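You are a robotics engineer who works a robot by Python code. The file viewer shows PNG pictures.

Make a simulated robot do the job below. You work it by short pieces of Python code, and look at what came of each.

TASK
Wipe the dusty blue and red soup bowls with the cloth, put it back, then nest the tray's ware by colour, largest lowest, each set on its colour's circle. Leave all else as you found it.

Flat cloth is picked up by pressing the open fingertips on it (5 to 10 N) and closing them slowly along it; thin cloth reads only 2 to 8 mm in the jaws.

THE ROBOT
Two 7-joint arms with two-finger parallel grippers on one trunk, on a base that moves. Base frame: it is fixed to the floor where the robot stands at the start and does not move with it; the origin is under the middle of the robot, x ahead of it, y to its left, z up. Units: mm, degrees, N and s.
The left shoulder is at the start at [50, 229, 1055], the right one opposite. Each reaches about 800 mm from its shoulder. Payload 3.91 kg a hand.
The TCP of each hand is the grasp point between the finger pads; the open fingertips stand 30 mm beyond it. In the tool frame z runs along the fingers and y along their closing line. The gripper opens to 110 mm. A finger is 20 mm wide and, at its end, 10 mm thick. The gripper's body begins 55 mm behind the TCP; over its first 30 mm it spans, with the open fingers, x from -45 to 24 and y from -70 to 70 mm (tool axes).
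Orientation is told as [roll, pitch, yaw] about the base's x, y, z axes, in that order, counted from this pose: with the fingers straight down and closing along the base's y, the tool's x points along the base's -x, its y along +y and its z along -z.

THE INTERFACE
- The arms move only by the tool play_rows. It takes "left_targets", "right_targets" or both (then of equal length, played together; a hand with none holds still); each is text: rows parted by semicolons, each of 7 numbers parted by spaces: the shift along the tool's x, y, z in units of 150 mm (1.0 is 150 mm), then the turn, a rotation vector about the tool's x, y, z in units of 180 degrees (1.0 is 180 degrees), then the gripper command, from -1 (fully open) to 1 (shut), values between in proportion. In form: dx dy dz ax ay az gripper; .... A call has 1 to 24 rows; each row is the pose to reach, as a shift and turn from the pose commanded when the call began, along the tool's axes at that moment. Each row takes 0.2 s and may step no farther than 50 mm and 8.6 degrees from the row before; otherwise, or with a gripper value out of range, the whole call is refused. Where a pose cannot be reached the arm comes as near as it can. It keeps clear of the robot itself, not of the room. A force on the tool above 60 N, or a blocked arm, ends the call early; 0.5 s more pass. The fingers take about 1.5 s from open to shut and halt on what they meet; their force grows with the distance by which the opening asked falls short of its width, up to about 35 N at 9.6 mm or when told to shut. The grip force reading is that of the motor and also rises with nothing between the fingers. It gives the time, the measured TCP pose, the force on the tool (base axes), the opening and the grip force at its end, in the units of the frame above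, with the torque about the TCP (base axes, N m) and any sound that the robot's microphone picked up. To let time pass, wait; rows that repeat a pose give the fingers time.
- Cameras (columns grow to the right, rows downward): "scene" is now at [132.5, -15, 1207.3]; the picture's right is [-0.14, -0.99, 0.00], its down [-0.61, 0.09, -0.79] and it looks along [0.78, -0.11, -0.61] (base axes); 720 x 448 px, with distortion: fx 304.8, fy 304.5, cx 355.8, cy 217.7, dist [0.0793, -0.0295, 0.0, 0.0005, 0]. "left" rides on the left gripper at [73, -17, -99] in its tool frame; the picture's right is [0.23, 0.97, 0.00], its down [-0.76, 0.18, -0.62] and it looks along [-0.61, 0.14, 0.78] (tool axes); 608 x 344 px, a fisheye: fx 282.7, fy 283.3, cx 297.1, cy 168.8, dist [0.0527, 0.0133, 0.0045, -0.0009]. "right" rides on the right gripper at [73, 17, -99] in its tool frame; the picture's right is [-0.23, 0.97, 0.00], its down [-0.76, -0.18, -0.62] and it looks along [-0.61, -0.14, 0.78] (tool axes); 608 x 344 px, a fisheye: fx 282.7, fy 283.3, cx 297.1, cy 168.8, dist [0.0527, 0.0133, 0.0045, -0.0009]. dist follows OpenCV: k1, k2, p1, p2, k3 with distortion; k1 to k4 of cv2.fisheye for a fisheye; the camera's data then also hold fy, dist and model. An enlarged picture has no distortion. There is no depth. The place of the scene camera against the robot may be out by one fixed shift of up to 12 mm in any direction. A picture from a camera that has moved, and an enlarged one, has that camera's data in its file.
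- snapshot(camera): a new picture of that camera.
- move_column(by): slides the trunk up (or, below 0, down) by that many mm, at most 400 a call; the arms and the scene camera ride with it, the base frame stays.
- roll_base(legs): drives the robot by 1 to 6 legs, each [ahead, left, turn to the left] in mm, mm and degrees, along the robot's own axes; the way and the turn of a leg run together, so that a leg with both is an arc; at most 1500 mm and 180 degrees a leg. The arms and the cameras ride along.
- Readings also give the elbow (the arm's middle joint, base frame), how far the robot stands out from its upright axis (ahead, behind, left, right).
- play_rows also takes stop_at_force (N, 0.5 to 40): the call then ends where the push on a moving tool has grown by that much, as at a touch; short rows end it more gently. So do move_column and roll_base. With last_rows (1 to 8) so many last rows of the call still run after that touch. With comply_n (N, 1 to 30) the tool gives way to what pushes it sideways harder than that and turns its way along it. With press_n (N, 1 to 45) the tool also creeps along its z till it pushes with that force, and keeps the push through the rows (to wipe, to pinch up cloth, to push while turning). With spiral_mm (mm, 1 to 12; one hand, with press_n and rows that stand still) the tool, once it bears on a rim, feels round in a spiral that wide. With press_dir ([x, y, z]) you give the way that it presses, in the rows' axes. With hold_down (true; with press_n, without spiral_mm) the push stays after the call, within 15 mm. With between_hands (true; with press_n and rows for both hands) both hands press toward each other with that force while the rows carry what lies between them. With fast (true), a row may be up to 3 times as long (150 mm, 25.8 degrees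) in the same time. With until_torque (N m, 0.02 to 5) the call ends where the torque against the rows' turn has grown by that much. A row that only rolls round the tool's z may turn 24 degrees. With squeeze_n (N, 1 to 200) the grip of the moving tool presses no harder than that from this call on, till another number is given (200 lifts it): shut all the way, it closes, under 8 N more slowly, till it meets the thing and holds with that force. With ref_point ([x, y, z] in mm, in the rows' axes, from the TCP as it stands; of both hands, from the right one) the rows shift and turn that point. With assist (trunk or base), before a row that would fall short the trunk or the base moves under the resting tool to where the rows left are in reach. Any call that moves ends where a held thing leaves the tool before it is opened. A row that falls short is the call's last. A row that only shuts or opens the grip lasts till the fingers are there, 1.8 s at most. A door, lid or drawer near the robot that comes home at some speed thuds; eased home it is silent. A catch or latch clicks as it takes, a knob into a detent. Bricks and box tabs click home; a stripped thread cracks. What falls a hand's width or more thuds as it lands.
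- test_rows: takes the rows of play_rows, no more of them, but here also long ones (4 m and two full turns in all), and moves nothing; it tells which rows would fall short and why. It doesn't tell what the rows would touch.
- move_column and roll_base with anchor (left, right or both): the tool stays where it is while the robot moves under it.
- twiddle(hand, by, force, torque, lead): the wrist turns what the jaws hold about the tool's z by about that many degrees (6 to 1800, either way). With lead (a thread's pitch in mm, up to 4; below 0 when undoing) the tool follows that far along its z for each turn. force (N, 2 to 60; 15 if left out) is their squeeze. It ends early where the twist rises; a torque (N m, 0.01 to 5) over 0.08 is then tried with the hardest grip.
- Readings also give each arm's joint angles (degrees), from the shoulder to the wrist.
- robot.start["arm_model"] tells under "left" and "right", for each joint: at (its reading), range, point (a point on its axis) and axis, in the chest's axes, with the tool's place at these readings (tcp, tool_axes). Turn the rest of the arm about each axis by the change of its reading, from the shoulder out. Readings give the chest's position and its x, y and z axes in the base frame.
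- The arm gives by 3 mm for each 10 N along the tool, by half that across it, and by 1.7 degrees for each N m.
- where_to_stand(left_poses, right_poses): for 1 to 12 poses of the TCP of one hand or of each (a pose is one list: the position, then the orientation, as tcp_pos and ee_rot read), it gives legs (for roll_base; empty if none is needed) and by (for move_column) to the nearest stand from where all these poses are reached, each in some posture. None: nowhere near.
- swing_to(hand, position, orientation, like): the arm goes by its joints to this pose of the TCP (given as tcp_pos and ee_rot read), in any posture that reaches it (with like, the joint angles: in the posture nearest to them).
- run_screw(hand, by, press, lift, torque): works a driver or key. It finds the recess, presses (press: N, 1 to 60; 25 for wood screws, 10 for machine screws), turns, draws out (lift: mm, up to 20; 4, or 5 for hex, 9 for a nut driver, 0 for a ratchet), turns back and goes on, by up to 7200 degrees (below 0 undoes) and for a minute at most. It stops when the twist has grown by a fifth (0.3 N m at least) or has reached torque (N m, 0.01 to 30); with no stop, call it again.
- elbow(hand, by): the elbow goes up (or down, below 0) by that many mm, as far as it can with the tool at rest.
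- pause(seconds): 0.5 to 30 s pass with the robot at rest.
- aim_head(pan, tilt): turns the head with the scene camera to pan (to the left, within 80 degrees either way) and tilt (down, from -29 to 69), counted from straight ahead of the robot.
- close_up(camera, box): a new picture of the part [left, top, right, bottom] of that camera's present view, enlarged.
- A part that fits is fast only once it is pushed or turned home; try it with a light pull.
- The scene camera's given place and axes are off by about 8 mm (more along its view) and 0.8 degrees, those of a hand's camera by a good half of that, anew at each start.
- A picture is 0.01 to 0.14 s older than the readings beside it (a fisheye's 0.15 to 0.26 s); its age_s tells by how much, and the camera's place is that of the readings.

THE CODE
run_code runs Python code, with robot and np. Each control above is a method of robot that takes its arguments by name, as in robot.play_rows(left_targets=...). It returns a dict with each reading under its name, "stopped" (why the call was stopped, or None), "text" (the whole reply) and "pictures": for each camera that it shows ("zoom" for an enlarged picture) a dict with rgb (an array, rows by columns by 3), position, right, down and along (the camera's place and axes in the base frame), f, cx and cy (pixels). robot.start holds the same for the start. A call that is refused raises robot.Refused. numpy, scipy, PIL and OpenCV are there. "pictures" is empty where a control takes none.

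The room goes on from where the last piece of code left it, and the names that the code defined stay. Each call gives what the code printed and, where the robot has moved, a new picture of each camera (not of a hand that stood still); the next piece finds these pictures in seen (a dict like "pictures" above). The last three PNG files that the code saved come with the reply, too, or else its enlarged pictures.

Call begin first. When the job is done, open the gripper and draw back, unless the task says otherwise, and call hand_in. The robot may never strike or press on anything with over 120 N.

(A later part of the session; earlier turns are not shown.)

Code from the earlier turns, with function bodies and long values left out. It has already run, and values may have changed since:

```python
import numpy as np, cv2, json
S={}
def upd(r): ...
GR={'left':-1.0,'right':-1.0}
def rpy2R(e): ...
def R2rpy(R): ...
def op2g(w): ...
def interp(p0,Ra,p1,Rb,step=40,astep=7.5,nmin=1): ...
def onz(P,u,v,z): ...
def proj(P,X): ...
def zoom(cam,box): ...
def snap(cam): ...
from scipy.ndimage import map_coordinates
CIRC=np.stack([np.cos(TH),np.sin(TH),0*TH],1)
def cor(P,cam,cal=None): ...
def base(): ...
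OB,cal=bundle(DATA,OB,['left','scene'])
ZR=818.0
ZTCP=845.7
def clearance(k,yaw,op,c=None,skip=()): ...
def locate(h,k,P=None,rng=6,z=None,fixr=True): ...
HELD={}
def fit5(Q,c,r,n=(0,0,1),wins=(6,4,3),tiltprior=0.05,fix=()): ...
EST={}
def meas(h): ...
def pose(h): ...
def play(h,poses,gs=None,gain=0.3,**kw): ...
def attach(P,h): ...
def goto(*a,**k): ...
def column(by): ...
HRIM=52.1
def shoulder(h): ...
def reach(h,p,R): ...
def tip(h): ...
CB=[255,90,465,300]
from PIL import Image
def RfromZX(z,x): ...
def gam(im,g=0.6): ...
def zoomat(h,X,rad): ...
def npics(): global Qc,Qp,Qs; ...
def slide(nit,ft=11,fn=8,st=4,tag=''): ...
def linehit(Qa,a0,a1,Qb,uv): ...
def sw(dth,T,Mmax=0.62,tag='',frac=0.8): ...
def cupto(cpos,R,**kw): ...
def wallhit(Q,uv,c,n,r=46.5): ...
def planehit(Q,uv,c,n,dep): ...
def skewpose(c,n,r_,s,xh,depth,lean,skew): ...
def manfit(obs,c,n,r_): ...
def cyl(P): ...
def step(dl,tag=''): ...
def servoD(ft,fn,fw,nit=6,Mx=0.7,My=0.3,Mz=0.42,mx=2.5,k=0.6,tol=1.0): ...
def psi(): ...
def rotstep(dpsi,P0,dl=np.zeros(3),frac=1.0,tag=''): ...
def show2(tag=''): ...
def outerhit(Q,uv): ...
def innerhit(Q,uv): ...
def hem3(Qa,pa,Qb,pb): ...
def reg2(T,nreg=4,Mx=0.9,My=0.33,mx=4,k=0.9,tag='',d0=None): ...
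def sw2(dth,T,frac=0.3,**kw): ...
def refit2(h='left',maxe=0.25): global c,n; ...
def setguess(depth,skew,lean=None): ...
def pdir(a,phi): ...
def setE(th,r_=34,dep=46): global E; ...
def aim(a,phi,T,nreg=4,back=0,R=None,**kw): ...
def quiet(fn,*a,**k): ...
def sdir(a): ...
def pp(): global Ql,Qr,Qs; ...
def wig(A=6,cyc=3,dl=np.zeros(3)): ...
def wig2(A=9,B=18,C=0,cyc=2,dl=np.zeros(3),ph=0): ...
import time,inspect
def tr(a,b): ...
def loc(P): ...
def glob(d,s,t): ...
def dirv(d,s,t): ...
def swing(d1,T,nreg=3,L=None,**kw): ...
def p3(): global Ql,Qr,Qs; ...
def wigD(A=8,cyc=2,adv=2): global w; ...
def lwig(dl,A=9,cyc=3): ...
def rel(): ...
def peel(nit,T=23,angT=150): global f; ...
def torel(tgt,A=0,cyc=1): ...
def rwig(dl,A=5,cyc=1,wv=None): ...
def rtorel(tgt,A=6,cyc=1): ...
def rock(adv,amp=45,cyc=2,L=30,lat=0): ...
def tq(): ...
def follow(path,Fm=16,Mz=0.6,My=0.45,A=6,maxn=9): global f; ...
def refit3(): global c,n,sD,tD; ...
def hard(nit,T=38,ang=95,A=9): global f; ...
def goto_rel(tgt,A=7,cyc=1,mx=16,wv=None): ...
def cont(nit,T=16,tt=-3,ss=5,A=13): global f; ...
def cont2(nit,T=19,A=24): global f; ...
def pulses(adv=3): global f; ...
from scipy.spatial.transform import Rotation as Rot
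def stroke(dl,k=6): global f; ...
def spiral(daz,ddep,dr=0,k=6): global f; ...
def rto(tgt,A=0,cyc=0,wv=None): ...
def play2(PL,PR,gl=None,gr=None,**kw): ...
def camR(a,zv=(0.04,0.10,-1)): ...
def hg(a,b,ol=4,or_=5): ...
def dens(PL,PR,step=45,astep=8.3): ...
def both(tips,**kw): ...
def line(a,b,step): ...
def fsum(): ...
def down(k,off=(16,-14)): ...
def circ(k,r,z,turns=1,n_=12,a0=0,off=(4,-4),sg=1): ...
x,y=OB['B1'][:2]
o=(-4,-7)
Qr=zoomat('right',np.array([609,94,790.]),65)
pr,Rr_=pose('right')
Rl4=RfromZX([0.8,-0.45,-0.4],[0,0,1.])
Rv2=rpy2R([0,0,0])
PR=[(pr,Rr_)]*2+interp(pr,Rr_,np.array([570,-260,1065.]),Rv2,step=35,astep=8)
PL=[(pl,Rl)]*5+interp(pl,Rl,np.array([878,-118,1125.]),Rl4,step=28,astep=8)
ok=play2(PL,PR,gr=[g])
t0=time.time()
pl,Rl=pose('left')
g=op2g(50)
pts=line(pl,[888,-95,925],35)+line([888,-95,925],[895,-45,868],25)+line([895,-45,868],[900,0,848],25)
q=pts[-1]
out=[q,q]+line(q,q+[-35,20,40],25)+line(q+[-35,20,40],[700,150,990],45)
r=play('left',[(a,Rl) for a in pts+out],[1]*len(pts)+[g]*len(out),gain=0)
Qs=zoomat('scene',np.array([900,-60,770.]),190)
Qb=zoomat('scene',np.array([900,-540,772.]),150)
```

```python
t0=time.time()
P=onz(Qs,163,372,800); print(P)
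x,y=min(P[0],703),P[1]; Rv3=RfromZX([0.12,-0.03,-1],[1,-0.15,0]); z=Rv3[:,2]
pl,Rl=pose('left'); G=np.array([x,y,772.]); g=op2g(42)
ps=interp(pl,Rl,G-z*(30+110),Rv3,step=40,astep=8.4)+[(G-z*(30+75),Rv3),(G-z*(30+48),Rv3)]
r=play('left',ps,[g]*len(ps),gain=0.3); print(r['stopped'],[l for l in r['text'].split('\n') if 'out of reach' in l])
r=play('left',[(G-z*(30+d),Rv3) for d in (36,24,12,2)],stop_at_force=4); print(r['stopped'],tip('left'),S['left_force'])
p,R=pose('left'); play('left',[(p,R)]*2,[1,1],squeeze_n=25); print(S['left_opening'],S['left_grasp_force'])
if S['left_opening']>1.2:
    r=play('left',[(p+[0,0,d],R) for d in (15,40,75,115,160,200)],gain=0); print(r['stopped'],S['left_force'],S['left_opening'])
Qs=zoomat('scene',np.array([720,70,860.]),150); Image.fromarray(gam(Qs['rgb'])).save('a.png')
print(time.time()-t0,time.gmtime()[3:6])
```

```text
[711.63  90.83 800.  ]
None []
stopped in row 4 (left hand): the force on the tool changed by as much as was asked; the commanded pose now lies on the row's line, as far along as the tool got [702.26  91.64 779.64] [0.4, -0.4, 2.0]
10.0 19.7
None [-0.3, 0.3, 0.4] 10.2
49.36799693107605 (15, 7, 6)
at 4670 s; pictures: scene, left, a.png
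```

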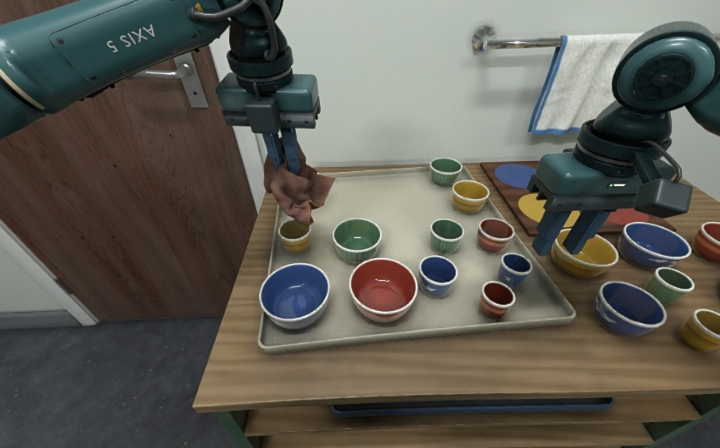

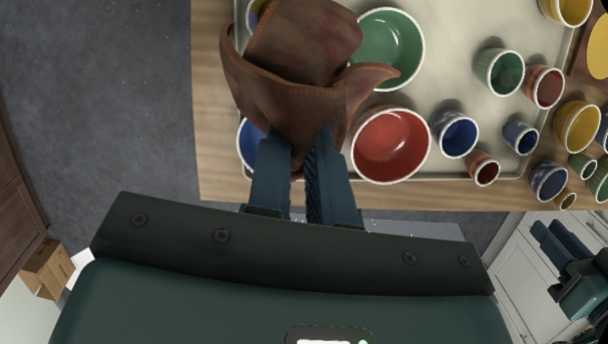

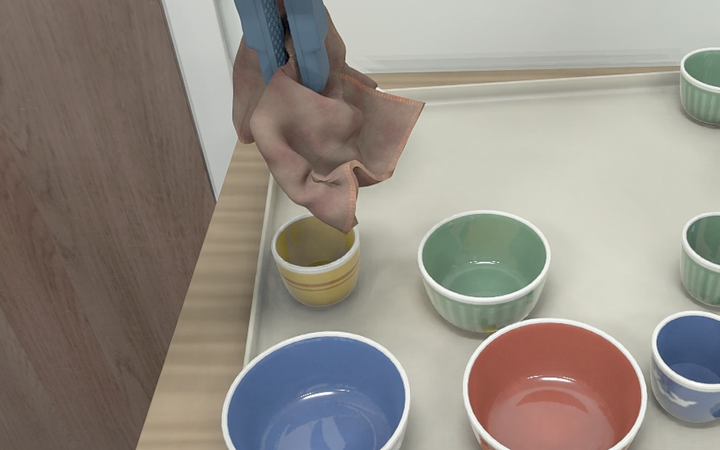

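```python
t0=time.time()
def path(h,way,step=48,astep=8.4):
    a=pose(h); o=[]
    for b in way: o+=interp(*a,np.array(b[0],float),b[1],step,astep); a=(np.array(b[0],float),b[1])
    return o
def run(h,ps,gs=None,**kw):
    gs=[GR[h]]*len(ps) if gs is None else list(gs)+[gs[-1]]*(len(ps)-len(gs))
    for i in range(0,len(ps),24):
        r=play(h,ps[i:i+24],gs[i:i+24],**kw)
        if 'out of reach' in r['text']: EST[h]=meas(h); raise RuntimeError(str([l for l in r['text'].split('\n') if 'out of reach' in l]))
        if r['stopped'] and 'stop_at_force' not in kw: raise RuntimeError(r['stopped'])
    return r
Rc=RfromZX([0.72,-0.38,-0.58],[0,0,1.]); z=Rc[:,2]; T=np.array([908,-58,803.])
ps=path('left',[(T+[-20,15,140]-30*z,Rc)])+[(T+[-10,8,100]-30*z,Rc),(T+[0,0,62]-30*z,Rc),(T+[0,0,28]-30*z,Rc),(T-30*z,Rc)]
out=[(T-30*z,Rc)]*2+[(T-(30+d)*z,Rc) for d in (20,50,90,135)]
run('left',ps+out,[1]*len(ps)+[op2g(34)]*6,gain=0)
Qs=zoomat('scene',np.array([900,-60,790.]),170); Image.fromarray(gam(Qs['rgb'])).save('a.png')
H_='right'; STK={k:0 for k in OB}
def brg(xy): d=np.array(xy[:2])-shoulder(H_)[:2]; return np.degrees(np.arctan2(d[1],d[0]))
def dpose(c3,yaw,th,d=9): R=rpy2R([0,-th,yaw]); return np.array([c3[0],c3[1],c3[2]-2])-R[:,2]*(30-d),R
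def rpose(c3,yaw,th,s,depth=19):
    a=np.radians(yaw); ey=np.array([-np.sin(a),np.cos(a),0]); R=rpy2R([-s*5,-th,yaw]); return np.array(c3[:3])+s*54.0*ey-R[:,2]*(30-depth),R
def rclear(k,c3,yaw,s):
    a=np.radians(yaw); P=np.array(c3[:2])+s*70*np.array([-np.sin(a),np.cos(a)]); return min([np.linalg.norm(o[:2]-P)-o[3]-2.3-12 for j,o in OB.items() if j!=k])
def opts(k,c3,th,s,op,skip):
    o=[]
    for dl in range(-72,73,6):
        yaw=brg(c3)+dl; p,R=rpose(c3,yaw,th,s) if s else dpose(c3,yaw,th); rc=max(reach(H_,p,R),reach(H_,p+[0,0,75],R)); rn=min(reach(H_,p,R),reach(H_,p+[0,0,75],R))
        cl=rclear(k,c3,yaw,s) if s else clearance(k,yaw,op,c=c3[:2],skip=skip)
        if rc<597 and rn>300 and cl>2.5: o.append((min(cl,7)-abs(dl-8)*0.06-max(0,325-rn)*0.2,yaw))
    return max(o) if o else None
def plan(k,dst3,tk=None,only_pick=False,th0=0):
    op=min(110,2*(OB[k][3]+2.3)+13)
    for th in (0,8,14,20,26,32):
        if th<th0: continue
        c=[]
        for s in ((1,-1) if k[1]=='1' else (0,)):
            a=opts(k,OB[k][:3],th,s,op,()); b=a if only_pick else opts(k,dst3,th,s,op-6,(tk,))
            if a and b: c.append((a[0]+b[0],th,s,a[1],b[1],op))
        if c: return max(c)[1:]
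    raise RuntimeError('no plan '+k)
def see(k,r,rng=7):
    P=attach(dict(r['pictures'][H_]),H_); y,N,e=locate(H_,k,P,rng=rng); good=N>=20 and e<0.5 and abs(y[3]-OB[k][3])<1.6
    sh=(y-OB[k])[:2]
    if good: OB[k][:2]=y[:2]
    return good,'%s %s N%d e%.2f%s'%(k,sh.round(1),N,e,'' if good else '?')
ZS=925
def take(k,th,s,ya,op):
    f_=lambda: rpose(OB[k][:3],ya,th,s) if s else dpose(OB[k][:3],ya,th)
    p,R=f_(); p0,R0_=pose(H_); g=op2g(22 if s else op); hv=p+[0,0,52+STK[k]*8]; zs=max(hv[2],895)
    r=run(H_,path(H_,[(np.array([hv[0],hv[1],zs]),R),(hv,R)] if zs>hv[2]+3 else [(hv,R)])+[(hv,R)],[g]); good,m=see(k,r,9 if s else 7)
    p,R=f_(); top=p+[0,0,(24 if s else 16)]
    r=run(H_,[(0.5*(top+hv)+[p[0]-0.5*(top+hv)[0],p[1]-0.5*(top+hv)[1],0],R),(top,R),(top,R),(p+[0,0,7],R),(p,R),(p,R),(p,R)],[g]*6+[1],squeeze_n=35 if s or k[1] in '23' else 20)
    o=S[H_+'_opening']; print('take',m,'th',th,'s',s,'open',o,'F',S[H_+'_force'])
    assert (1.5<o<9) if s else abs(o-2*OB[k][3]-2.5)<4.5,'odd opening'
    pm,Rm=pose(H_); c=OB[k][:3].copy()
    if not s: c=c-Rm[:,1]*((c-pm)@Rm[:,1])
    HELD[H_]={'k':k,'c':Rm.T@(c-pm),'n':Rm.T@np.array([0,0,1.]),'s':s,'th':th,'op':op}
def put(dst3,yb,tk=None,lifted=False):
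    Hh=HELD[H_]; k,s,th=Hh['k'],Hh['s'],Hh['th']; p0,R0_=pose(H_); R=rpy2R([-s*5,-th,yb]); p=np.array(dst3)-R@Hh['c']; zs=max(ZS,p[2]+72)
    way=([] if lifted else [(p0+[0,0,20],R0_),(np.array([p0[0],p0[1],zs]),R0_)])+[(np.array([p[0],p[1],zs]),R)]
    ps=path(H_,way,step=45,astep=8); ps+=[ps[-1]]+interp(ps[-1][0],R,p+[0,0,13],R,step=26)
    run(H_,ps); w_=S[H_+'_force']
    r=run(H_,[(p+[0,0,d],R) for d in (8,3,-2,-6)],stop_at_force=2.5); pm,Rm=meas(H_); dz=pm[2]-p[2]
    print(' put',k,'dz %.1f'%dz,'touch' if r['stopped'] else 'NO TOUCH','F',w_,S[H_+'_force'],'open',S[H_+'_opening'])
    assert dz<9,'stuck high'
    q,Rq=pose(H_); g=op2g(17 if s else min(110,S[H_+'_opening']+11)); up=-Rq[:,2] if s else np.array([0,0,1.])
    r=run(H_,[(q,Rq),(q,Rq),(q+up*12,Rq),(q+up*32,Rq),(q+up*32+[0,0,30],Rq),(q+up*32+[0,0,34],Rq)],[g]); HELD[H_]=None
    if tk: STK[tk]=STK[k]+1; DONE[k]=OB.pop(k)
    else: OB[k][:3]=dst3; print('  ',see(k,r,10)[1])
DONE={}
def nest(k,tk):
    d=OB[tk][:3]+[0,0,8]; th,s,ya,yb,op=plan(k,d,tk); take(k,th,s,ya,op); put(d,yb,tk); print('  t %.0f sim %.0f'%(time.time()-t0,S['time_s']))
nest('R5','R4')
print(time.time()-t0,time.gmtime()[3:6])
```

```text
Traceback (most recent call last):
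  File "code455", line 74, in <module>
    nest('R5','R4')
    ~~~~^^^^^^^^^^^
  File "code455", line 73, in nest
    d=OB[tk][:3]+[0,0,8]; th,s,ya,yb,op=plan(k,d,tk); take(k,th,s,ya,op); put(d,yb,tk); print('  t %.0f sim %.0f'%(time.time()-t0,S['time_s']))
                                                      ~~~~^^^^^^^^^^^^^^
  File "code455", line 51, in take
    r=run(H_,path(H_,[(np.array([hv[0],hv[1],zs]),R),(hv,R)] if zs>hv[2]+3 else [(hv,R)])+[(hv,R)],[g]); good,m=see(k,r,9 if s else 7)
                                                                                                                ~~~^^^^^^^^^^^^^^^^^^^
  File "code455", line 43, in see
    P=attach(dict(r['pictures'][H_]),H_); y,N,e=locate(H_,k,P,rng=rng); good=N>=20 and e<0.5 and abs(y[3]-OB[k][3])<1.6
                  ~~~~~~~~~~~~~^^^^
KeyError: 'right'
at 4682 s; pictures: scene, right, left, a.png
```

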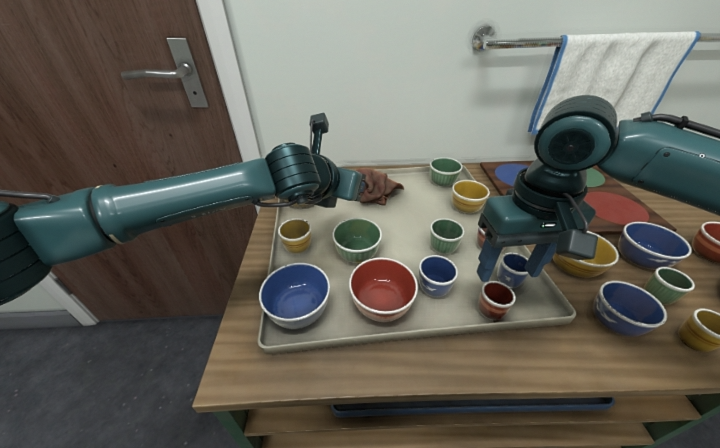

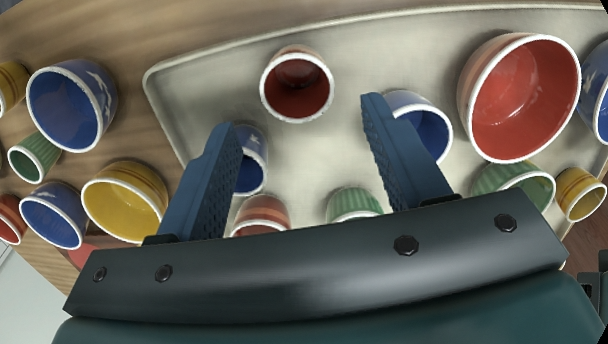

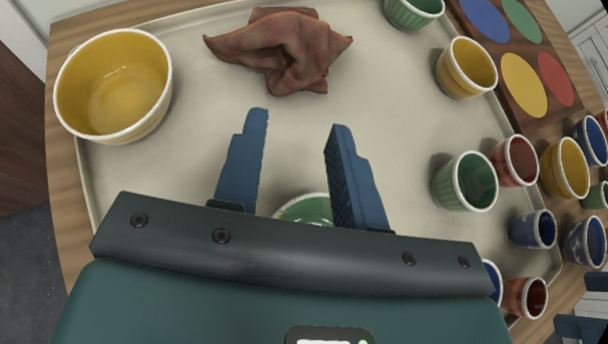

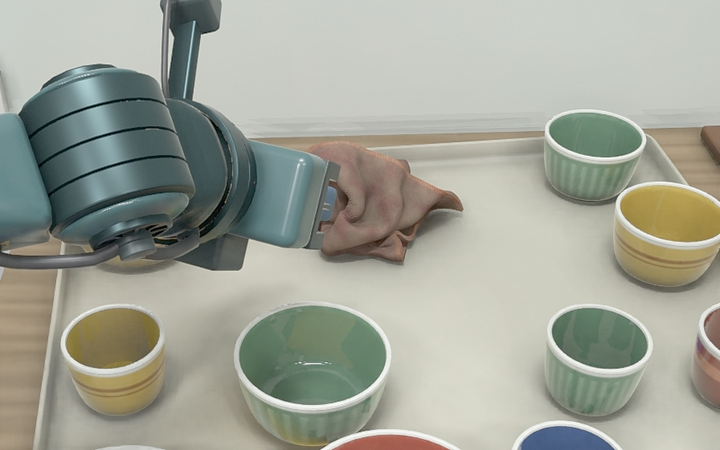

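```python
t0=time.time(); print(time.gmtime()[3:6],S['time_s'])
def see(k,r=None,rng=7):
    P=attach(snap(H_),H_); y,N,e=locate(H_,k,P,rng=rng); good=N>=20 and e<0.5 and abs(y[3]-OB[k][3])<1.6
    sh=(y-OB[k])[:2]
    if good: OB[k][:2]=y[:2]
    return good,'%s %s N%d e%.2f%s'%(k,sh.round(1),N,e,'' if good else '?')
nest('R5','R4'); nest('B5','B4')
print(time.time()-t0,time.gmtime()[3:6])
```

```text
(15, 9, 32) 4681.5
take R5 [-0.6 -0.2] N72 e0.05 th 0 s 0 open 46.5 F [-0.6, 0.1, 1.0]
 put R5 dz 0.1 touch F [0.1, -0.5, -0.3] [-0.5, -0.8, -0.8] open 46.5
  t 17 sim 4692
take B5 [-1.2 -0.1] N72 e0.04 th 0 s 0 open 46.7 F [-0.2, -0.3, 0.3]
 put B5 dz 0.8 touch F [0.0, 0.3, -0.2] [0.6, 0.0, 1.1] open 46.4
  t 34 sim 4701
34.18704652786255 (15, 10, 6)
at 4701 s; pictures: scene, right
```

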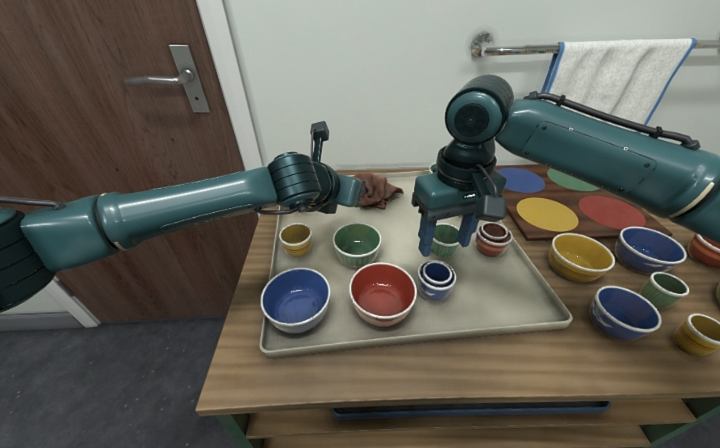

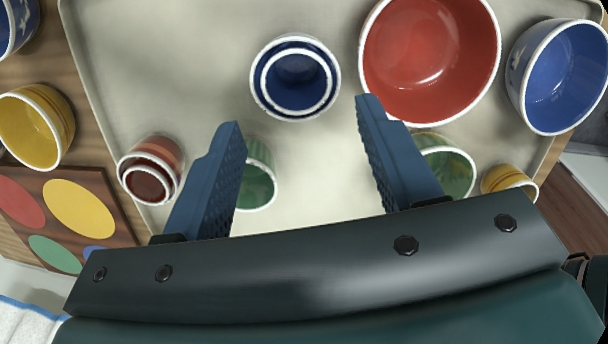

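```python
t0=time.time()
CI={'B':np.array([986,-471.]),'G':np.array([980,-617.]),'Y':np.array([838,-465.]),'R':np.array([833,-611.])}
def circles(Q,keys='BGYR',upd_=True):
    im=cv2.GaussianBlur(Q['rgb'],(0,0),0.8).astype(float); g=np.arange(-95,95.1,1.5); X,Y=np.meshgrid(g,g)
    for k in keys:
        P=np.stack([X.ravel()+CI[k][0],Y.ravel()+CI[k][1],np.full(X.size,772.)],1); uv=proj(Q,P)
        col=np.stack([map_coordinates(im[...,i],[uv[:,1],uv[:,0]],order=1,cval=0) for i in range(3)],1); ref=np.median(col[np.hypot(X,Y).ravel()<25],0)
        m=(np.linalg.norm(col-ref,axis=1)<32).reshape(X.shape).astype(np.uint8); nl,lab=cv2.connectedComponents(m); m=lab==lab[len(g)//2,len(g)//2]
        cc=np.array([X[m].mean(),Y[m].mean()]); r_=np.sqrt(m.sum()*2.25/np.pi); print(k,(CI[k]+cc).round(1),'r %.1f'%r_,'ext',np.ptp(X[m]),np.ptp(Y[m]))
        if upd_ and abs(np.ptp(X[m])-np.ptp(Y[m]))<8 and abs(np.ptp(X[m])/2-r_)<4: CI[k]=CI[k]+cc
Qb=cor(zoom('scene',[490,155,660,245]),'scene'); circles(Qb)
nest('B4','B3'); nest('G5','G4'); nest('B3','B2')
print(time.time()-t0,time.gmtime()[3:6])
```

```text
B [ 981.7 -473.3] r 57.9 ext 123.0 112.5
G [ 957.9 -577.5] r 62.1 ext 189.0 157.5
Y [ 838.  -462.4] r 62.0 ext 121.5 123.0
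R [ 836. -608.] r 62.2 ext 121.5 129.0
take B4 [ 1.  -0.2] N65 e0.14 th 0 s 0 open 62.9 F [0.4, 0.5, 0.3]
 put B4 dz 0.7 touch F [-0.8, 1.4, -0.8] [0.0, -0.1, 0.7] open 62.9
  t 22 sim 4713
take G5 [ 0.1 -2.4] N72 e0.06 th 0 s 0 open 46.7 F [0.4, -0.4, 0.2]
 put G5 dz -0.2 touch F [0.5, -0.1, -0.8] [-0.3, 1.0, 1.3] open 46.2
  t 40 sim 4723
take B3 [-2.7 -1.2] N42 e0.12 th 8 s 0 open 78.3 F [-0.1, 0.2, 0.1]
 put B3 dz 0.5 touch F [0.1, -0.6, -2.5] [-0.4, -0.3, -1.4] open 78.3
  t 58 sim 4733
58.097010135650635 (15, 11, 21)
at 4733 s; pictures: scene, right, 5405_zoom.png
```

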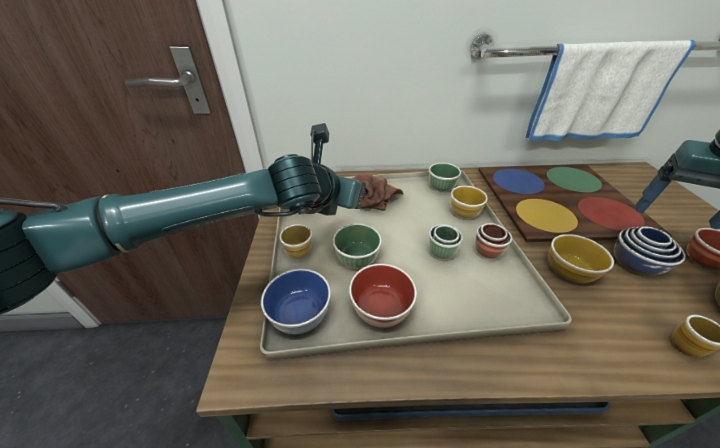

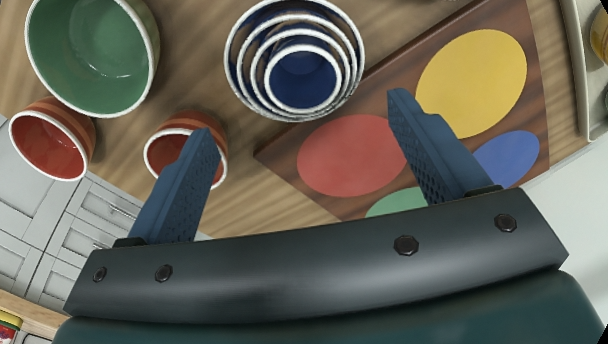

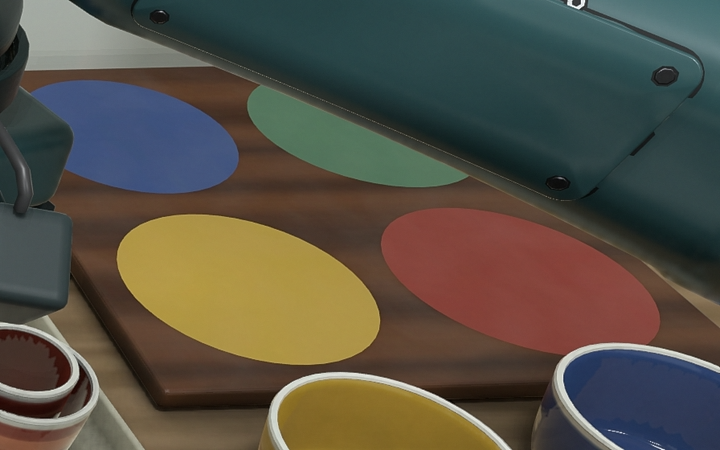

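```python
t0=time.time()
Qb=cor(zoom('scene',[485,155,660,245]),'scene'); circles(Qb)
Rv3=RfromZX([0.1,0,-1],[1,0,0])
run('left',path('left',[([700,30,960],RfromZX([0.4,-0.2,-0.9],[1,-0.3,0])),([640,30,905],Rv3)])+[(np.array([640,30,905.]),Rv3)])
A=zoomat('left',np.array([609,94,790.]),62); B=zoomat('left',np.array([610,-47,790.]),62)
Image.fromarray(gam(A['rgb'])).save('a.png'); Image.fromarray(gam(B['rgb'])).save('b.png')
print(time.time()-t0,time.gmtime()[3:6])
```

```text
B [ 982.6 -465.7] r 62.1 ext 123.0 123.0
G [ 979.1 -611.4] r 62.2 ext 123.0 123.0
Y [ 838.  -462.4] r 62.1 ext 121.5 123.0
R [ 836.2 -608.4] r 62.3 ext 118.5 138.0
12.26540207862854 (15, 11, 48)
at 4735 s; pictures: scene, left, a.png, b.png
```

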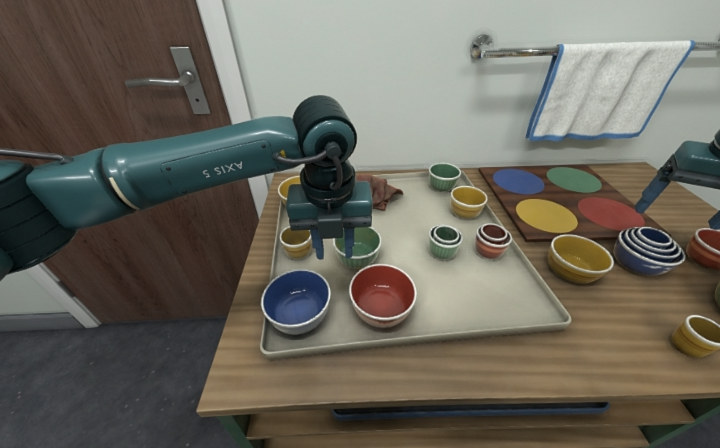

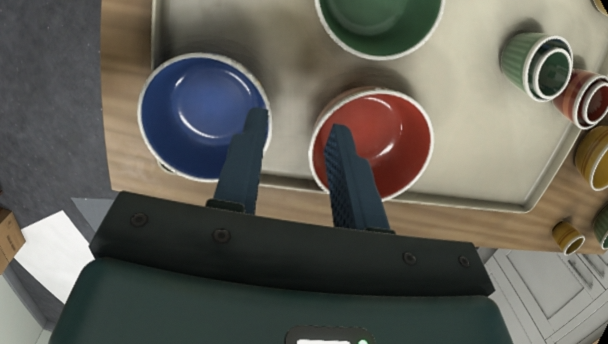

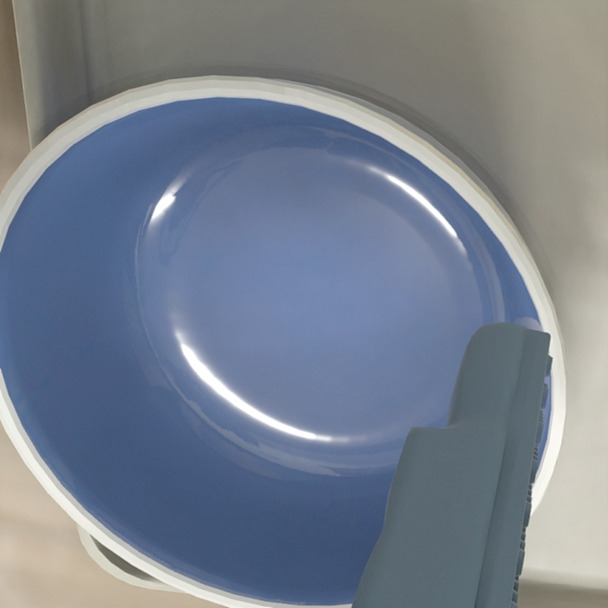

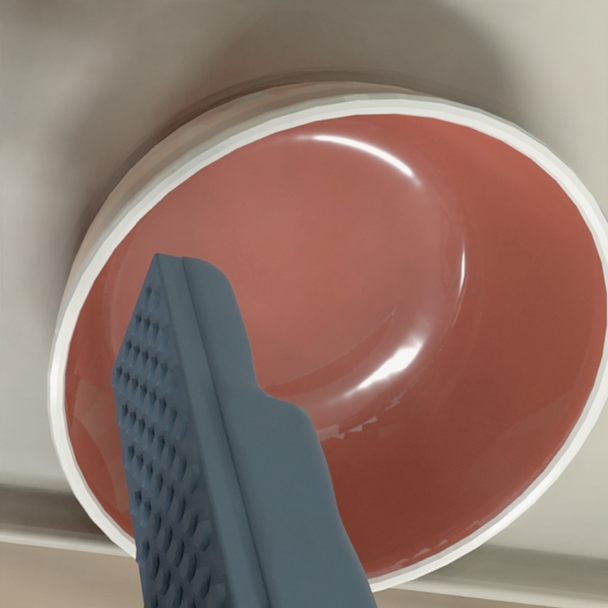

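```python
t0=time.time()
def enh(im):
    a=cv2.GaussianBlur(im.astype(np.float32),(0,0),3); return np.clip(128+(a-cv2.GaussianBlur(a,(0,0),30))*7,0,255).astype(np.uint8)
Image.fromarray(np.hstack([enh(A['rgb']),enh(B['rgb'])])).save('a.png')
PL=path('left',[([500,300,990],RfromZX([0.2,0,-1],[1,0,0]))]); PR=path('right',[(pose('right')[0]+[0,0,40],pose('right')[1]),([570,-400,950],rpy2R([0,0,-35]))]); play2(PL,PR)
goto(152,-25,50); print(shoulder('right'),S['chest position'])
def brd(k): return np.array([*CI[k],772+53.6])
def oncircle(k):
    d=brd(k[0]); th,s,ya,yb,op=plan(k,d); take(k,th,s,ya,op); put(d,yb); print('  t %.0f sim %.0f'%(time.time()-t0,S['time_s']))
CI['R']=np.array([834.8,-608.])
for a,b in (('Y5','Y4'),('Y4','Y3'),('Y3','Y2'),('G4','G3'),('G3','G2')):
    try: print(a,plan(a,OB[b][:3]+[0,0,8],b))
    except Exception as e: print(e)
try: print(plan('Y1',brd('Y')))
except Exception as e: print(e)
nest('Y5','Y4')
print(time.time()-t0,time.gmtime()[3:6])
```

```text
base [151.8, -25.4, 49.7] None
[ 357.49 -134.28 1096.2 ] [150.5, -24.3, 1096.2]
Y5 (0, 0, np.float64(-60.24533096632379), np.float64(37.614235425937636), np.float64(63.27692803191191))
Y4 (0, 0, np.float64(37.614235425937636), np.float64(-10.098039795904462), np.float64(78.62959208121721))
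Y3 (0, 0, np.float64(-10.098039795904462), np.float64(-36.05204401655155), np.float64(94.78170159353155))
G4 (14, 0, np.float64(-2.4715389350662846), np.float64(-5.143923064442115), np.float64(78.62959208121721))
G3 (14, 0, np.float64(-5.143923064442115), np.float64(23.81095945147489), np.float64(94.78170159353155))
(0, 1, np.float64(47.099359555975404), np.float64(-28.326615026575944), 110)
Traceback (most recent call last):
  File "code459", line 16, in <module>
    nest('Y5','Y4')
    ~~~~^^^^^^^^^^^
  File "code455", line 73, in nest
    d=OB[tk][:3]+[0,0,8]; th,s,ya,yb,op=plan(k,d,tk); take(k,th,s,ya,op); put(d,yb,tk); print('  t %.0f sim %.0f'%(time.time()-t0,S['time_s']))
                                                      ~~~~^^^^^^^^^^^^^^
  File "code455", line 51, in take
    r=run(H_,path(H_,[(np.array([hv[0],hv[1],zs]),R),(hv,R)] if zs>hv[2]+3 else [(hv,R)])+[(hv,R)],[g]); good,m=see(k,r,9 if s else 7)
  File "code455", line 10, in run
    if 'out of reach' in r['text']: EST[h]=meas(h); raise RuntimeError(str([l for l in r['text'].split('\n') if 'out of reach' in l]))
                                                    ^^^^^^^^^^^^^^^^^^^^^^^^^^^^^^^^^^^^^^^^^^^^^^^^^^^^^^^^^^^^^^^^^^^^^^^^^^^^^^^^^^
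RuntimeError: ['right hand out of reach, approached as far as the arm can: row 9 (row 9: joint 2 at its end (1 is at the shoulder); short by 40.0 mm and 5.0 degrees)']
at 4743 s; pictures: scene, right, left, a.png
```

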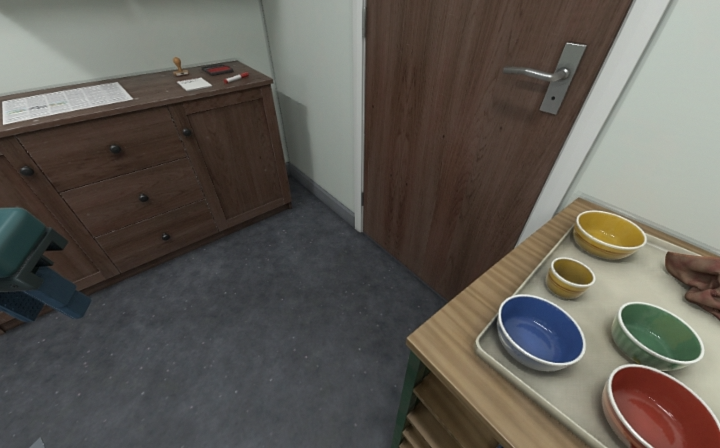

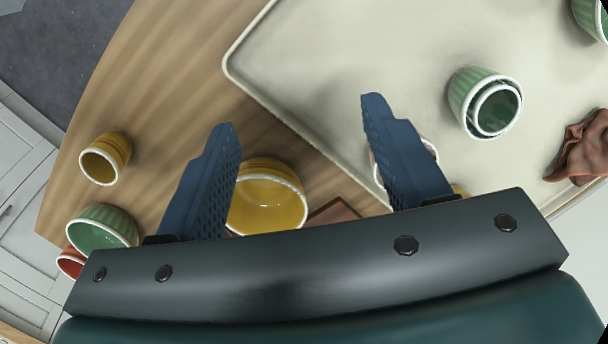

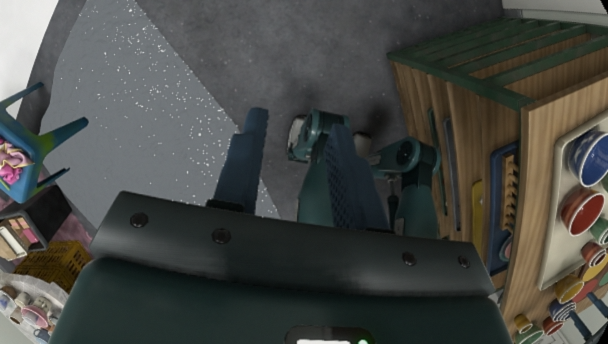

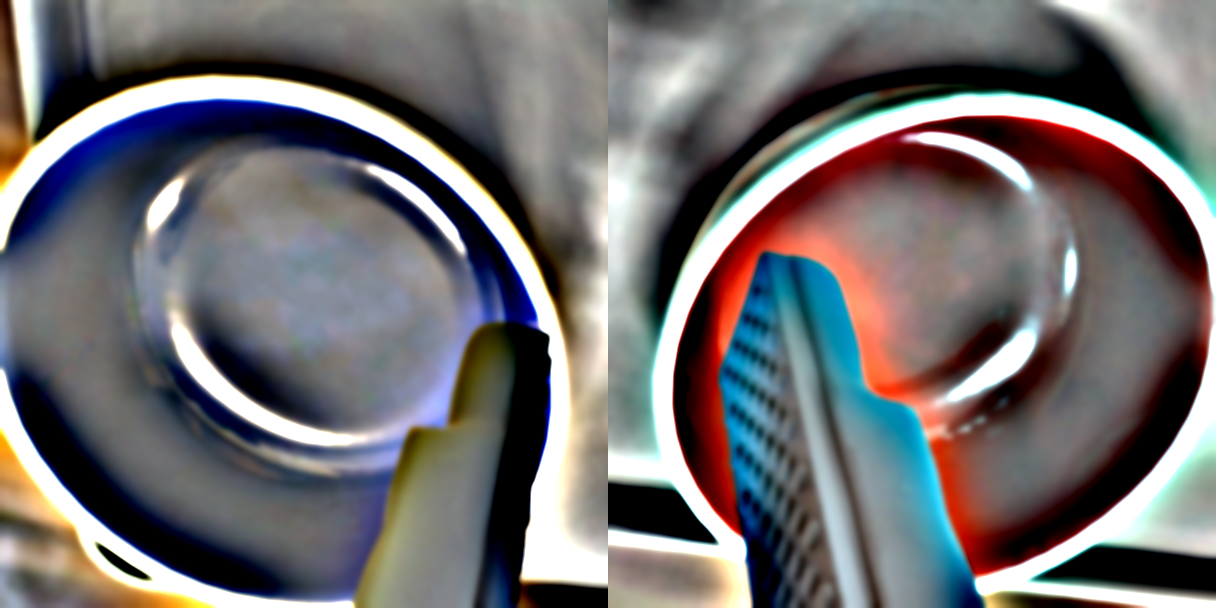

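```python
t0=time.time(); print(pose('right')[0],S['right_joint angles'])
nest('Y4','Y3'); nest('G4','G3'); nest('G3','G2')
print(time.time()-t0,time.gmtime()[3:6],S['right_joint angles'])
```

```text
[ 602.5 -299.8  915.8] [84.9, 146.9, -87.2, 129.6, 93.5, -87.1, 63.3]
take Y4 [ 3.4 -0.6] N70 e0.07 th 0 s 0 open 62.7 F [0.3, 0.6, 0.2]
 put Y4 dz 2.0 touch F [0.5, -0.4, -1.1] [-0.4, -0.2, 1.4] open 62.7
  t 18 sim 4755
take G4 [-0.7  0.9] N45 e0.08 th 14 s 0 open 62.9 F [-0.2, 0.2, 0.3]
 put G4 dz 2.8 touch F [0.2, 1.0, -0.9] [0.7, 0.1, -1.9] open 62.9
  t 35 sim 4765
take G3 [-1.7 -2.3] N57 e0.36 th 14 s 0 open 78.1 F [0.4, -0.4, -0.6]
 put G3 dz 3.0 touch F [-1.0, -0.2, -2.4] [-0.3, 0.3, -0.7] open 78.1
  t 54 sim 4775
54.41853475570679 (15, 13, 30) [64.4, 90.4, -63.0, 118.8, 79.5, -83.0, 54.8]
at 4775 s; pictures: scene, right
```

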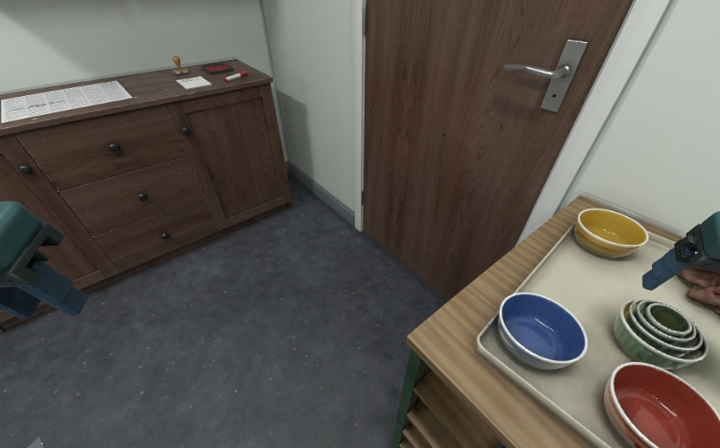

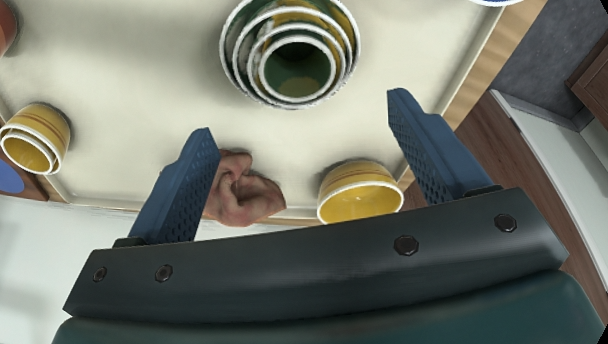

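```python
t0=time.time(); ZS=945
def liftup():
    p0,R0_=pose(H_); run(H_,path(H_,[(p0+[0,0,20],R0_),(np.array([p0[0],p0[1],ZS]),R0_)],step=40))
def putplan(d,tk=None):
    Hh=HELD[H_]; b=opts(Hh['k'],d,Hh['th'],Hh['s'],Hh['op']-6,(tk,)); assert b,'no place plan'; put(d,b[1],tk,lifted=True); print('  t %.0f sim %.0f'%(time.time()-t0,S['time_s']))
th,s,ya,yb,op=plan('Y1',None,only_pick=True); take('Y1',th,s,ya,op); liftup(); print(S['right_force'],S['right_opening'])
goto(146,-320); print(shoulder('right'))
putplan(brd('Y')); print(OB['Y1'],CI['Y'])
nest('Y3','Y2')
print(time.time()-t0,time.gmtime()[3:6],S['right_joint angles'])
```

```text
take Y1 [7.1 8.3] N62 e0.10 th 0 s 1 open 3.0 F [0.1, -1.3, 5.6]
[0.7, -0.5, -2.2] 2.4
base [148.3, -317.2, 49.4] None
[ 352.11 -429.96 1093.4 ]
 put Y1 dz 9.2 touch F [0.2, 0.7, -1.9] [-0.2, -0.2, -1.5] open 2.4
Traceback (most recent call last):
  File "code461", line 8, in <module>
    putplan(brd('Y')); print(OB['Y1'],CI['Y'])
    ~~~~~~~^^^^^^^^^^
  File "code461", line 5, in putplan
    Hh=HELD[H_]; b=opts(Hh['k'],d,Hh['th'],Hh['s'],Hh['op']-6,(tk,)); assert b,'no place plan'; put(d,b[1],tk,lifted=True); print('  t %.0f sim %.0f'%(time.time()-t0,S['time_s']))
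                                                                                                ~~~^^^^^^^^^^^^^^^^^^^^^^^
  File "code455", line 66, in put
    assert dz<9,'stuck high'
           ^^^^
AssertionError: stuck high
at 4786 s; pictures: scene, right, left
```

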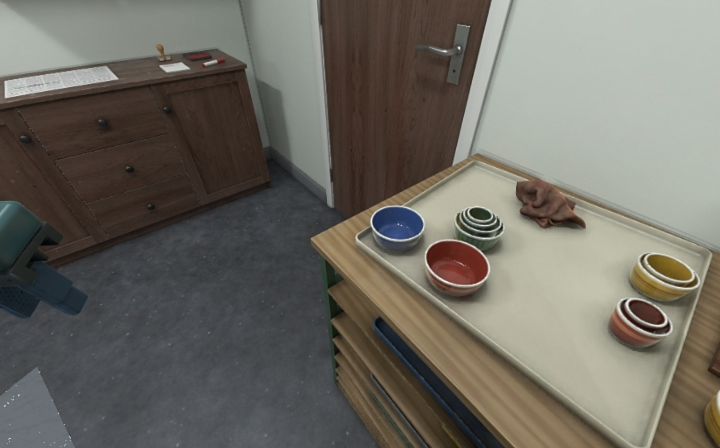

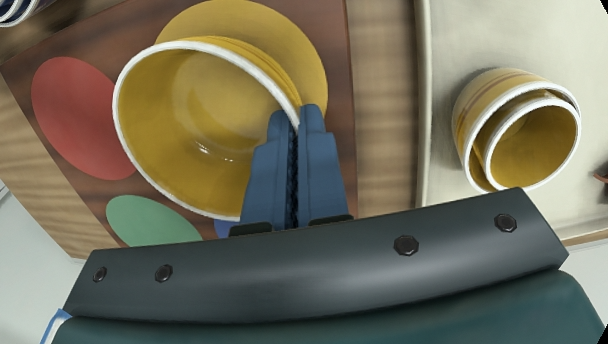

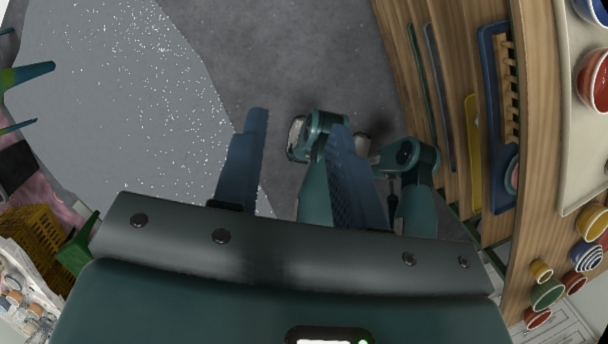

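```python
t0=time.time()
p,R=pose('right'); Hh=HELD['right']; P=cor(attach(snap('right'),'right'),'right')
c1,n1,N,e=fit5(P,p+R@Hh['c']-[0,0,4],54.4,np.array([0,0,1.]),wins=(10,7,5,4),tiltprior=0.01); print(p+R@Hh['c'],c1,np.degrees(n1[:2]),N,e,'foot',c1-53.6*n1,CI['Y'])
circles(P,'R',False)
r=run('right',[(p-[0,0,d],R) for d in (3,6,9,12,15)],stop_at_force=4.5); print(r['stopped'],meas('right')[0]-p,S['right_force'])
P=cor(attach(snap('right'),'right'),'right'); c1,n1,N,e=fit5(P,c1+(meas('right')[0]-p),54.4,n1,wins=(10,7,5,4),tiltprior=0.01); print(c1,np.degrees(n1[:2]),N,e,'foot',c1-53.6*n1)
print(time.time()-t0,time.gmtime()[3:6])
```

```text
[ 838.46 -462.81  834.81] [ 836.71 -461.79  830.44] [-0.14 -5.76] 63 0.06447167616564675 foot [ 836.84 -456.4   777.11] [ 837.97 -462.37]
R [ 835.5 -615. ] r 68.2 ext 142.5 171.0
stopped in row 3 (right hand): the force on the tool changed by as much as was asked; the commanded pose now lies on the row's line, as far along as the tool got [-0.4  2.1 -2.7] [0.1, 0.0, -0.8]
[ 836.44 -459.58  828.52] [-0.31 -5.33] 58 0.06954928910297031 foot [ 836.73 -454.6   775.16]
5.219872951507568 (15, 14, 29)
at 4788 s; pictures: scene
```

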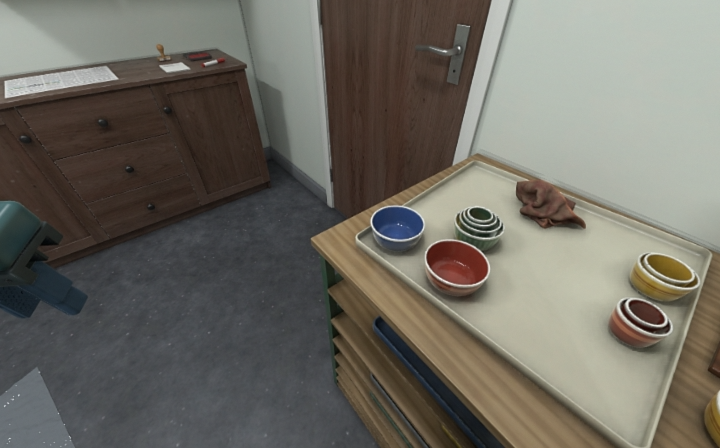

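```python
t0=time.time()
def lev(R,nt):
    n_=R@nt; ax=np.cross(n_,[0,0,1.]); return Rot.from_rotvec(ax/(np.linalg.norm(ax)+1e-12)*np.arccos(np.clip(n_[2],-1,1))).as_matrix()@R
def fit_hand():
    p,R=pose(H_); Hh=HELD[H_]; P=cor(attach(snap(H_),H_),H_); c0=p+R@Hh['c']; n0=R@Hh['n']
    if not Hh.get('fit'): c0=c0-[0,0,4.5]; u=c0-p; u[2]=0; n0=n0+0.09*u/np.linalg.norm(u); n0/=np.linalg.norm(n0)
    c1,n1,N,e=fit5(P,c0,54.4,n0,wins=(10,7,5,4),tiltprior=0.01); ok=N>35 and e<0.2 and np.linalg.norm(c1-c0)<10
    print('  in hand',(c1-c0).round(1),np.degrees(n1[:2]).round(1),N,'%.2f'%e,ok)
    if not ok: c1,n1=c0,n0
    Hh.update(c=R.T@(c1-p),n=R.T@n1,fit=True)
def put(dst3,yb,tk=None,lifted=False,near=False):
    Hh=HELD[H_]; k,s,th=Hh['k'],Hh['s'],Hh['th']; p0,R0_=pose(H_); R=lev(rpy2R([-s*5,-th,yb]),Hh['n']); p=np.array(dst3)-R@Hh['c']; zs=max(ZS,p[2]+72)
    way=([] if lifted else [(p0+[0,0,20],R0_),(np.array([p0[0],p0[1],zs]),R0_)])+[(np.array([p[0],p[1],zs]),R)]
    if near: ps=path(H_,[(p0+[0,0,8],R0_),(p+[0,0,13],R)],step=8,astep=3)
    else: ps=path(H_,way,step=45,astep=8); ps+=[ps[-1]]+interp(ps[-1][0],R,p+[0,0,13],R,step=26)
    run(H_,ps); w_=S[H_+'_force']
    r=run(H_,[(p+[0,0,d],R) for d in (8,3,-2,-6)],stop_at_force=3); pm,Rm=meas(H_); dz=pm[2]-p[2]
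    print(' put',k,'dz %.1f'%dz,'touch' if r['stopped'] else 'NO TOUCH','F',w_,S[H_+'_force'],'open',S[H_+'_opening'])
    assert dz<9,'stuck high'
    q,Rq=pose(H_); g=op2g(17 if s else min(110,S[H_+'_opening']+11)); up=-Rq[:,2] if s else np.array([0,0,1.])
    r=run(H_,[(q,Rq),(q,Rq),(q+up*12,Rq),(q+up*32,Rq),(q+up*32+[0,0,30],Rq),(q+up*32+[0,0,34],Rq)],[g]); HELD[H_]=None
    if tk: STK[tk]=STK[k]+1; DONE[k]=OB.pop(k)
    else: OB[k][:3]=dst3; print('  ',see(k,r,10)[1])
HELD['right']['fit']=True; p,R=pose('right'); HELD['right'].update(c=R.T@(c1-p),n=R.T@n1)
put(brd('Y'),R2rpy(R)[2],near=True); print(OB['Y1'])
nest('Y3','Y2'); nest('Y2','Y1')
def oncircle(k):
    d=brd(k[0]); th,s,ya,yb,op=plan(k,d); take(k,th,s,ya,op); liftup(); fit_hand(); put(d,yb,lifted=True); print(OB[k],'  t %.0f sim %.0f'%(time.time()-t0,S['time_s']))
for k in ('B1','R1'):
    try: print(k,plan(k,brd(k[0])))
    except Exception as e: print(e)
print(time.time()-t0,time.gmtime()[3:6],S['right_joint angles'])
```

```text
put Y1 dz 1.8 touch F [0.1, 0.0, -1.6] [-0.2, 0.0, -1.6] open 2.4
   Y1 [ 2.7 -2.2] N63 e0.07
[ 840.67 -464.53  825.6    54.44]
take Y3 [ 3.5 -0.5] N48 e0.10 th 0 s 0 open 78.9 F [-0.3, -0.4, -0.1]
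 put Y3 dz -1.1 touch F [-0.3, -0.4, -1.4] [-0.3, 0.7, -2.5] open 78.9
  t 26 sim 4802
take Y2 [-0.1 -2.5] N61 e0.30 th 0 s 0 open 93.3 F [-0.2, -0.4, 0.5]
 put Y2 dz 3.6 touch F [0.8, 0.5, -2.4] [0.2, 0.0, -2.1] open 93.3
  t 44 sim 4811
B1 (0, 1, np.float64(69.92710791488749), np.float64(32.83497239287212), 110)
R1 (0, 1, np.float64(62.149494045106785), np.float64(-14.163584391511144), 110)
43.62268376350403 (15, 15, 36) [57.0, 94.2, -55.7, 81.2, 92.0, -91.8, 35.1]
at 4811 s; pictures: scene, right
```

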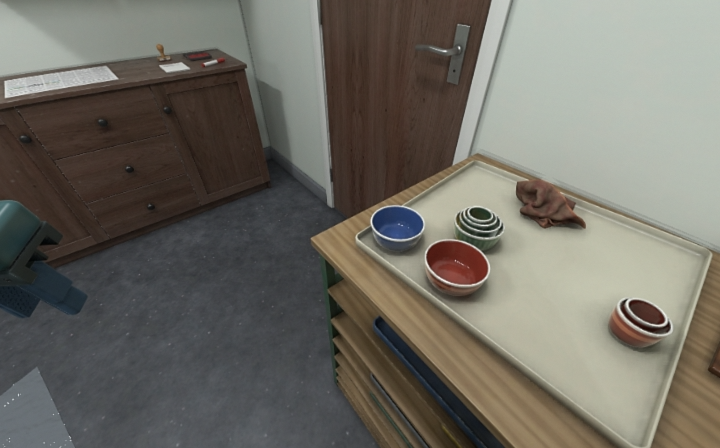

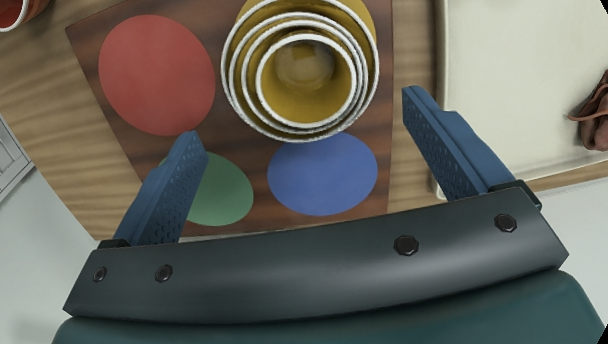

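```python
t0=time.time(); ZS=950
oncircle('B1'); print(CI['B']); nest('B2','B1'); oncircle('R1'); print(CI['R'])
print(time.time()-t0,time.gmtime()[3:6],S['right_joint angles'])
```

```text
take B1 [1. 2.] N63 e0.14 th 0 s 1 open 3.3 F [2.1, -0.7, 3.6]
  in hand [-3.4 -2.3 -1.3] [ 5.6 -2.5] 55 0.06 True
 put B1 dz 2.1 touch F [0.6, 0.9, -1.6] [0.3, 0.5, -2.1] open 2.9
   B1 [2.8 1.8] N56 e0.06
[ 985.47 -463.9   825.6    54.44]   t 34 sim 4826
[ 982.63 -465.71]
take B2 [-1.4 -0.2] N49 e0.38 th 14 s 0 open 92.7 F [-0.9, -0.7, 0.1]
 put B2 dz 4.6 touch F [0.4, -0.7, -3.6] [-0.2, 0.2, -3.0] open 92.7
  t 64 sim 4837
take R1 [ 4.3 -0.3] N47 e0.14 th 0 s 1 open 6.2 F [0.6, -0.7, 5.6]
  in hand [-2.3  1.6  0.9] [ 5.5 -3. ] 58 0.05 True
 put R1 dz 2.0 touch F [0.5, 0.8, -0.7] [0.7, 0.1, -2.7] open 4.9
   R1 [1.7 0.2] N61 e0.06
[ 836.47 -607.84  825.6    54.44]   t 94 sim 4851
[ 834.8 -608. ]
93.89490175247192 (15, 17, 25) [74.0, 95.1, -76.0, 73.3, 83.6, -96.3, 41.6]
at 4851 s; pictures: scene, right
```

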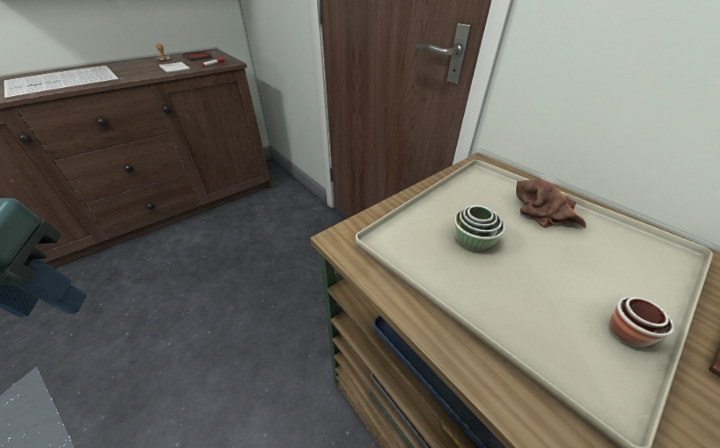

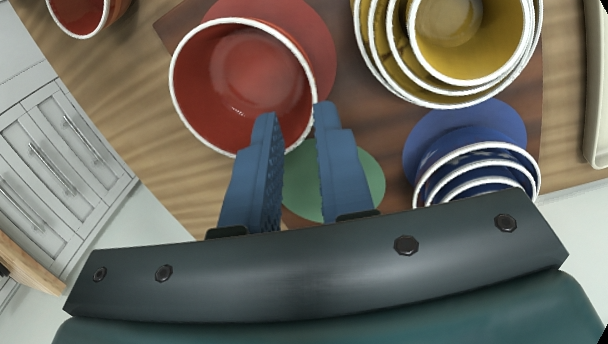

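```python
t0=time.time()
Y1_=OB.pop('Y1'); OB['Y4']=np.array([Y1_[0],Y1_[1],825.6+25.5,DONE['Y4'][3]]); STK['Y4']=0
R=rpy2R([0,0,0]); run(H_,path(H_,[(pose(H_)[0]+[0,0,40],pose(H_)[1]),([Y1_[0]-5,Y1_[1],930],R)])+[(np.array([Y1_[0]-5,Y1_[1],930]),R)]); print(see('Y4',None,8))
run(H_,path(H_,[([640,-330,960],rpy2R([0,0,25]))]))
goto(148,-318,4); print(shoulder('right'))
nest('Y5','Y4'); DONE['Y4']=OB.pop('Y4'); OB['Y1']=Y1_
nest('R4','R3'); nest('R3','R2'); nest('R2','R1')
print(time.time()-t0,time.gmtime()[3:6],S['right_joint angles'])
```

```text
(np.True_, 'Y4 [-3.8  5.6] N64 e0.09')
base [142.8, -315.6, 5.3] None
[ 216.34 -541.7  1088.8 ]
Traceback (most recent call last):
  File "code465", line 6, in <module>
    nest('Y5','Y4'); DONE['Y4']=OB.pop('Y4'); OB['Y1']=Y1_
    ~~~~^^^^^^^^^^^
  File "code455", line 73, in nest
    d=OB[tk][:3]+[0,0,8]; th,s,ya,yb,op=plan(k,d,tk); take(k,th,s,ya,op); put(d,yb,tk); print('  t %.0f sim %.0f'%(time.time()-t0,S['time_s']))
                                        ~~~~^^^^^^^^
  File "code455", line 41, in plan
    raise RuntimeError('no plan '+k)
RuntimeError: no plan Y5
at 4856 s; pictures: scene, right, left
```

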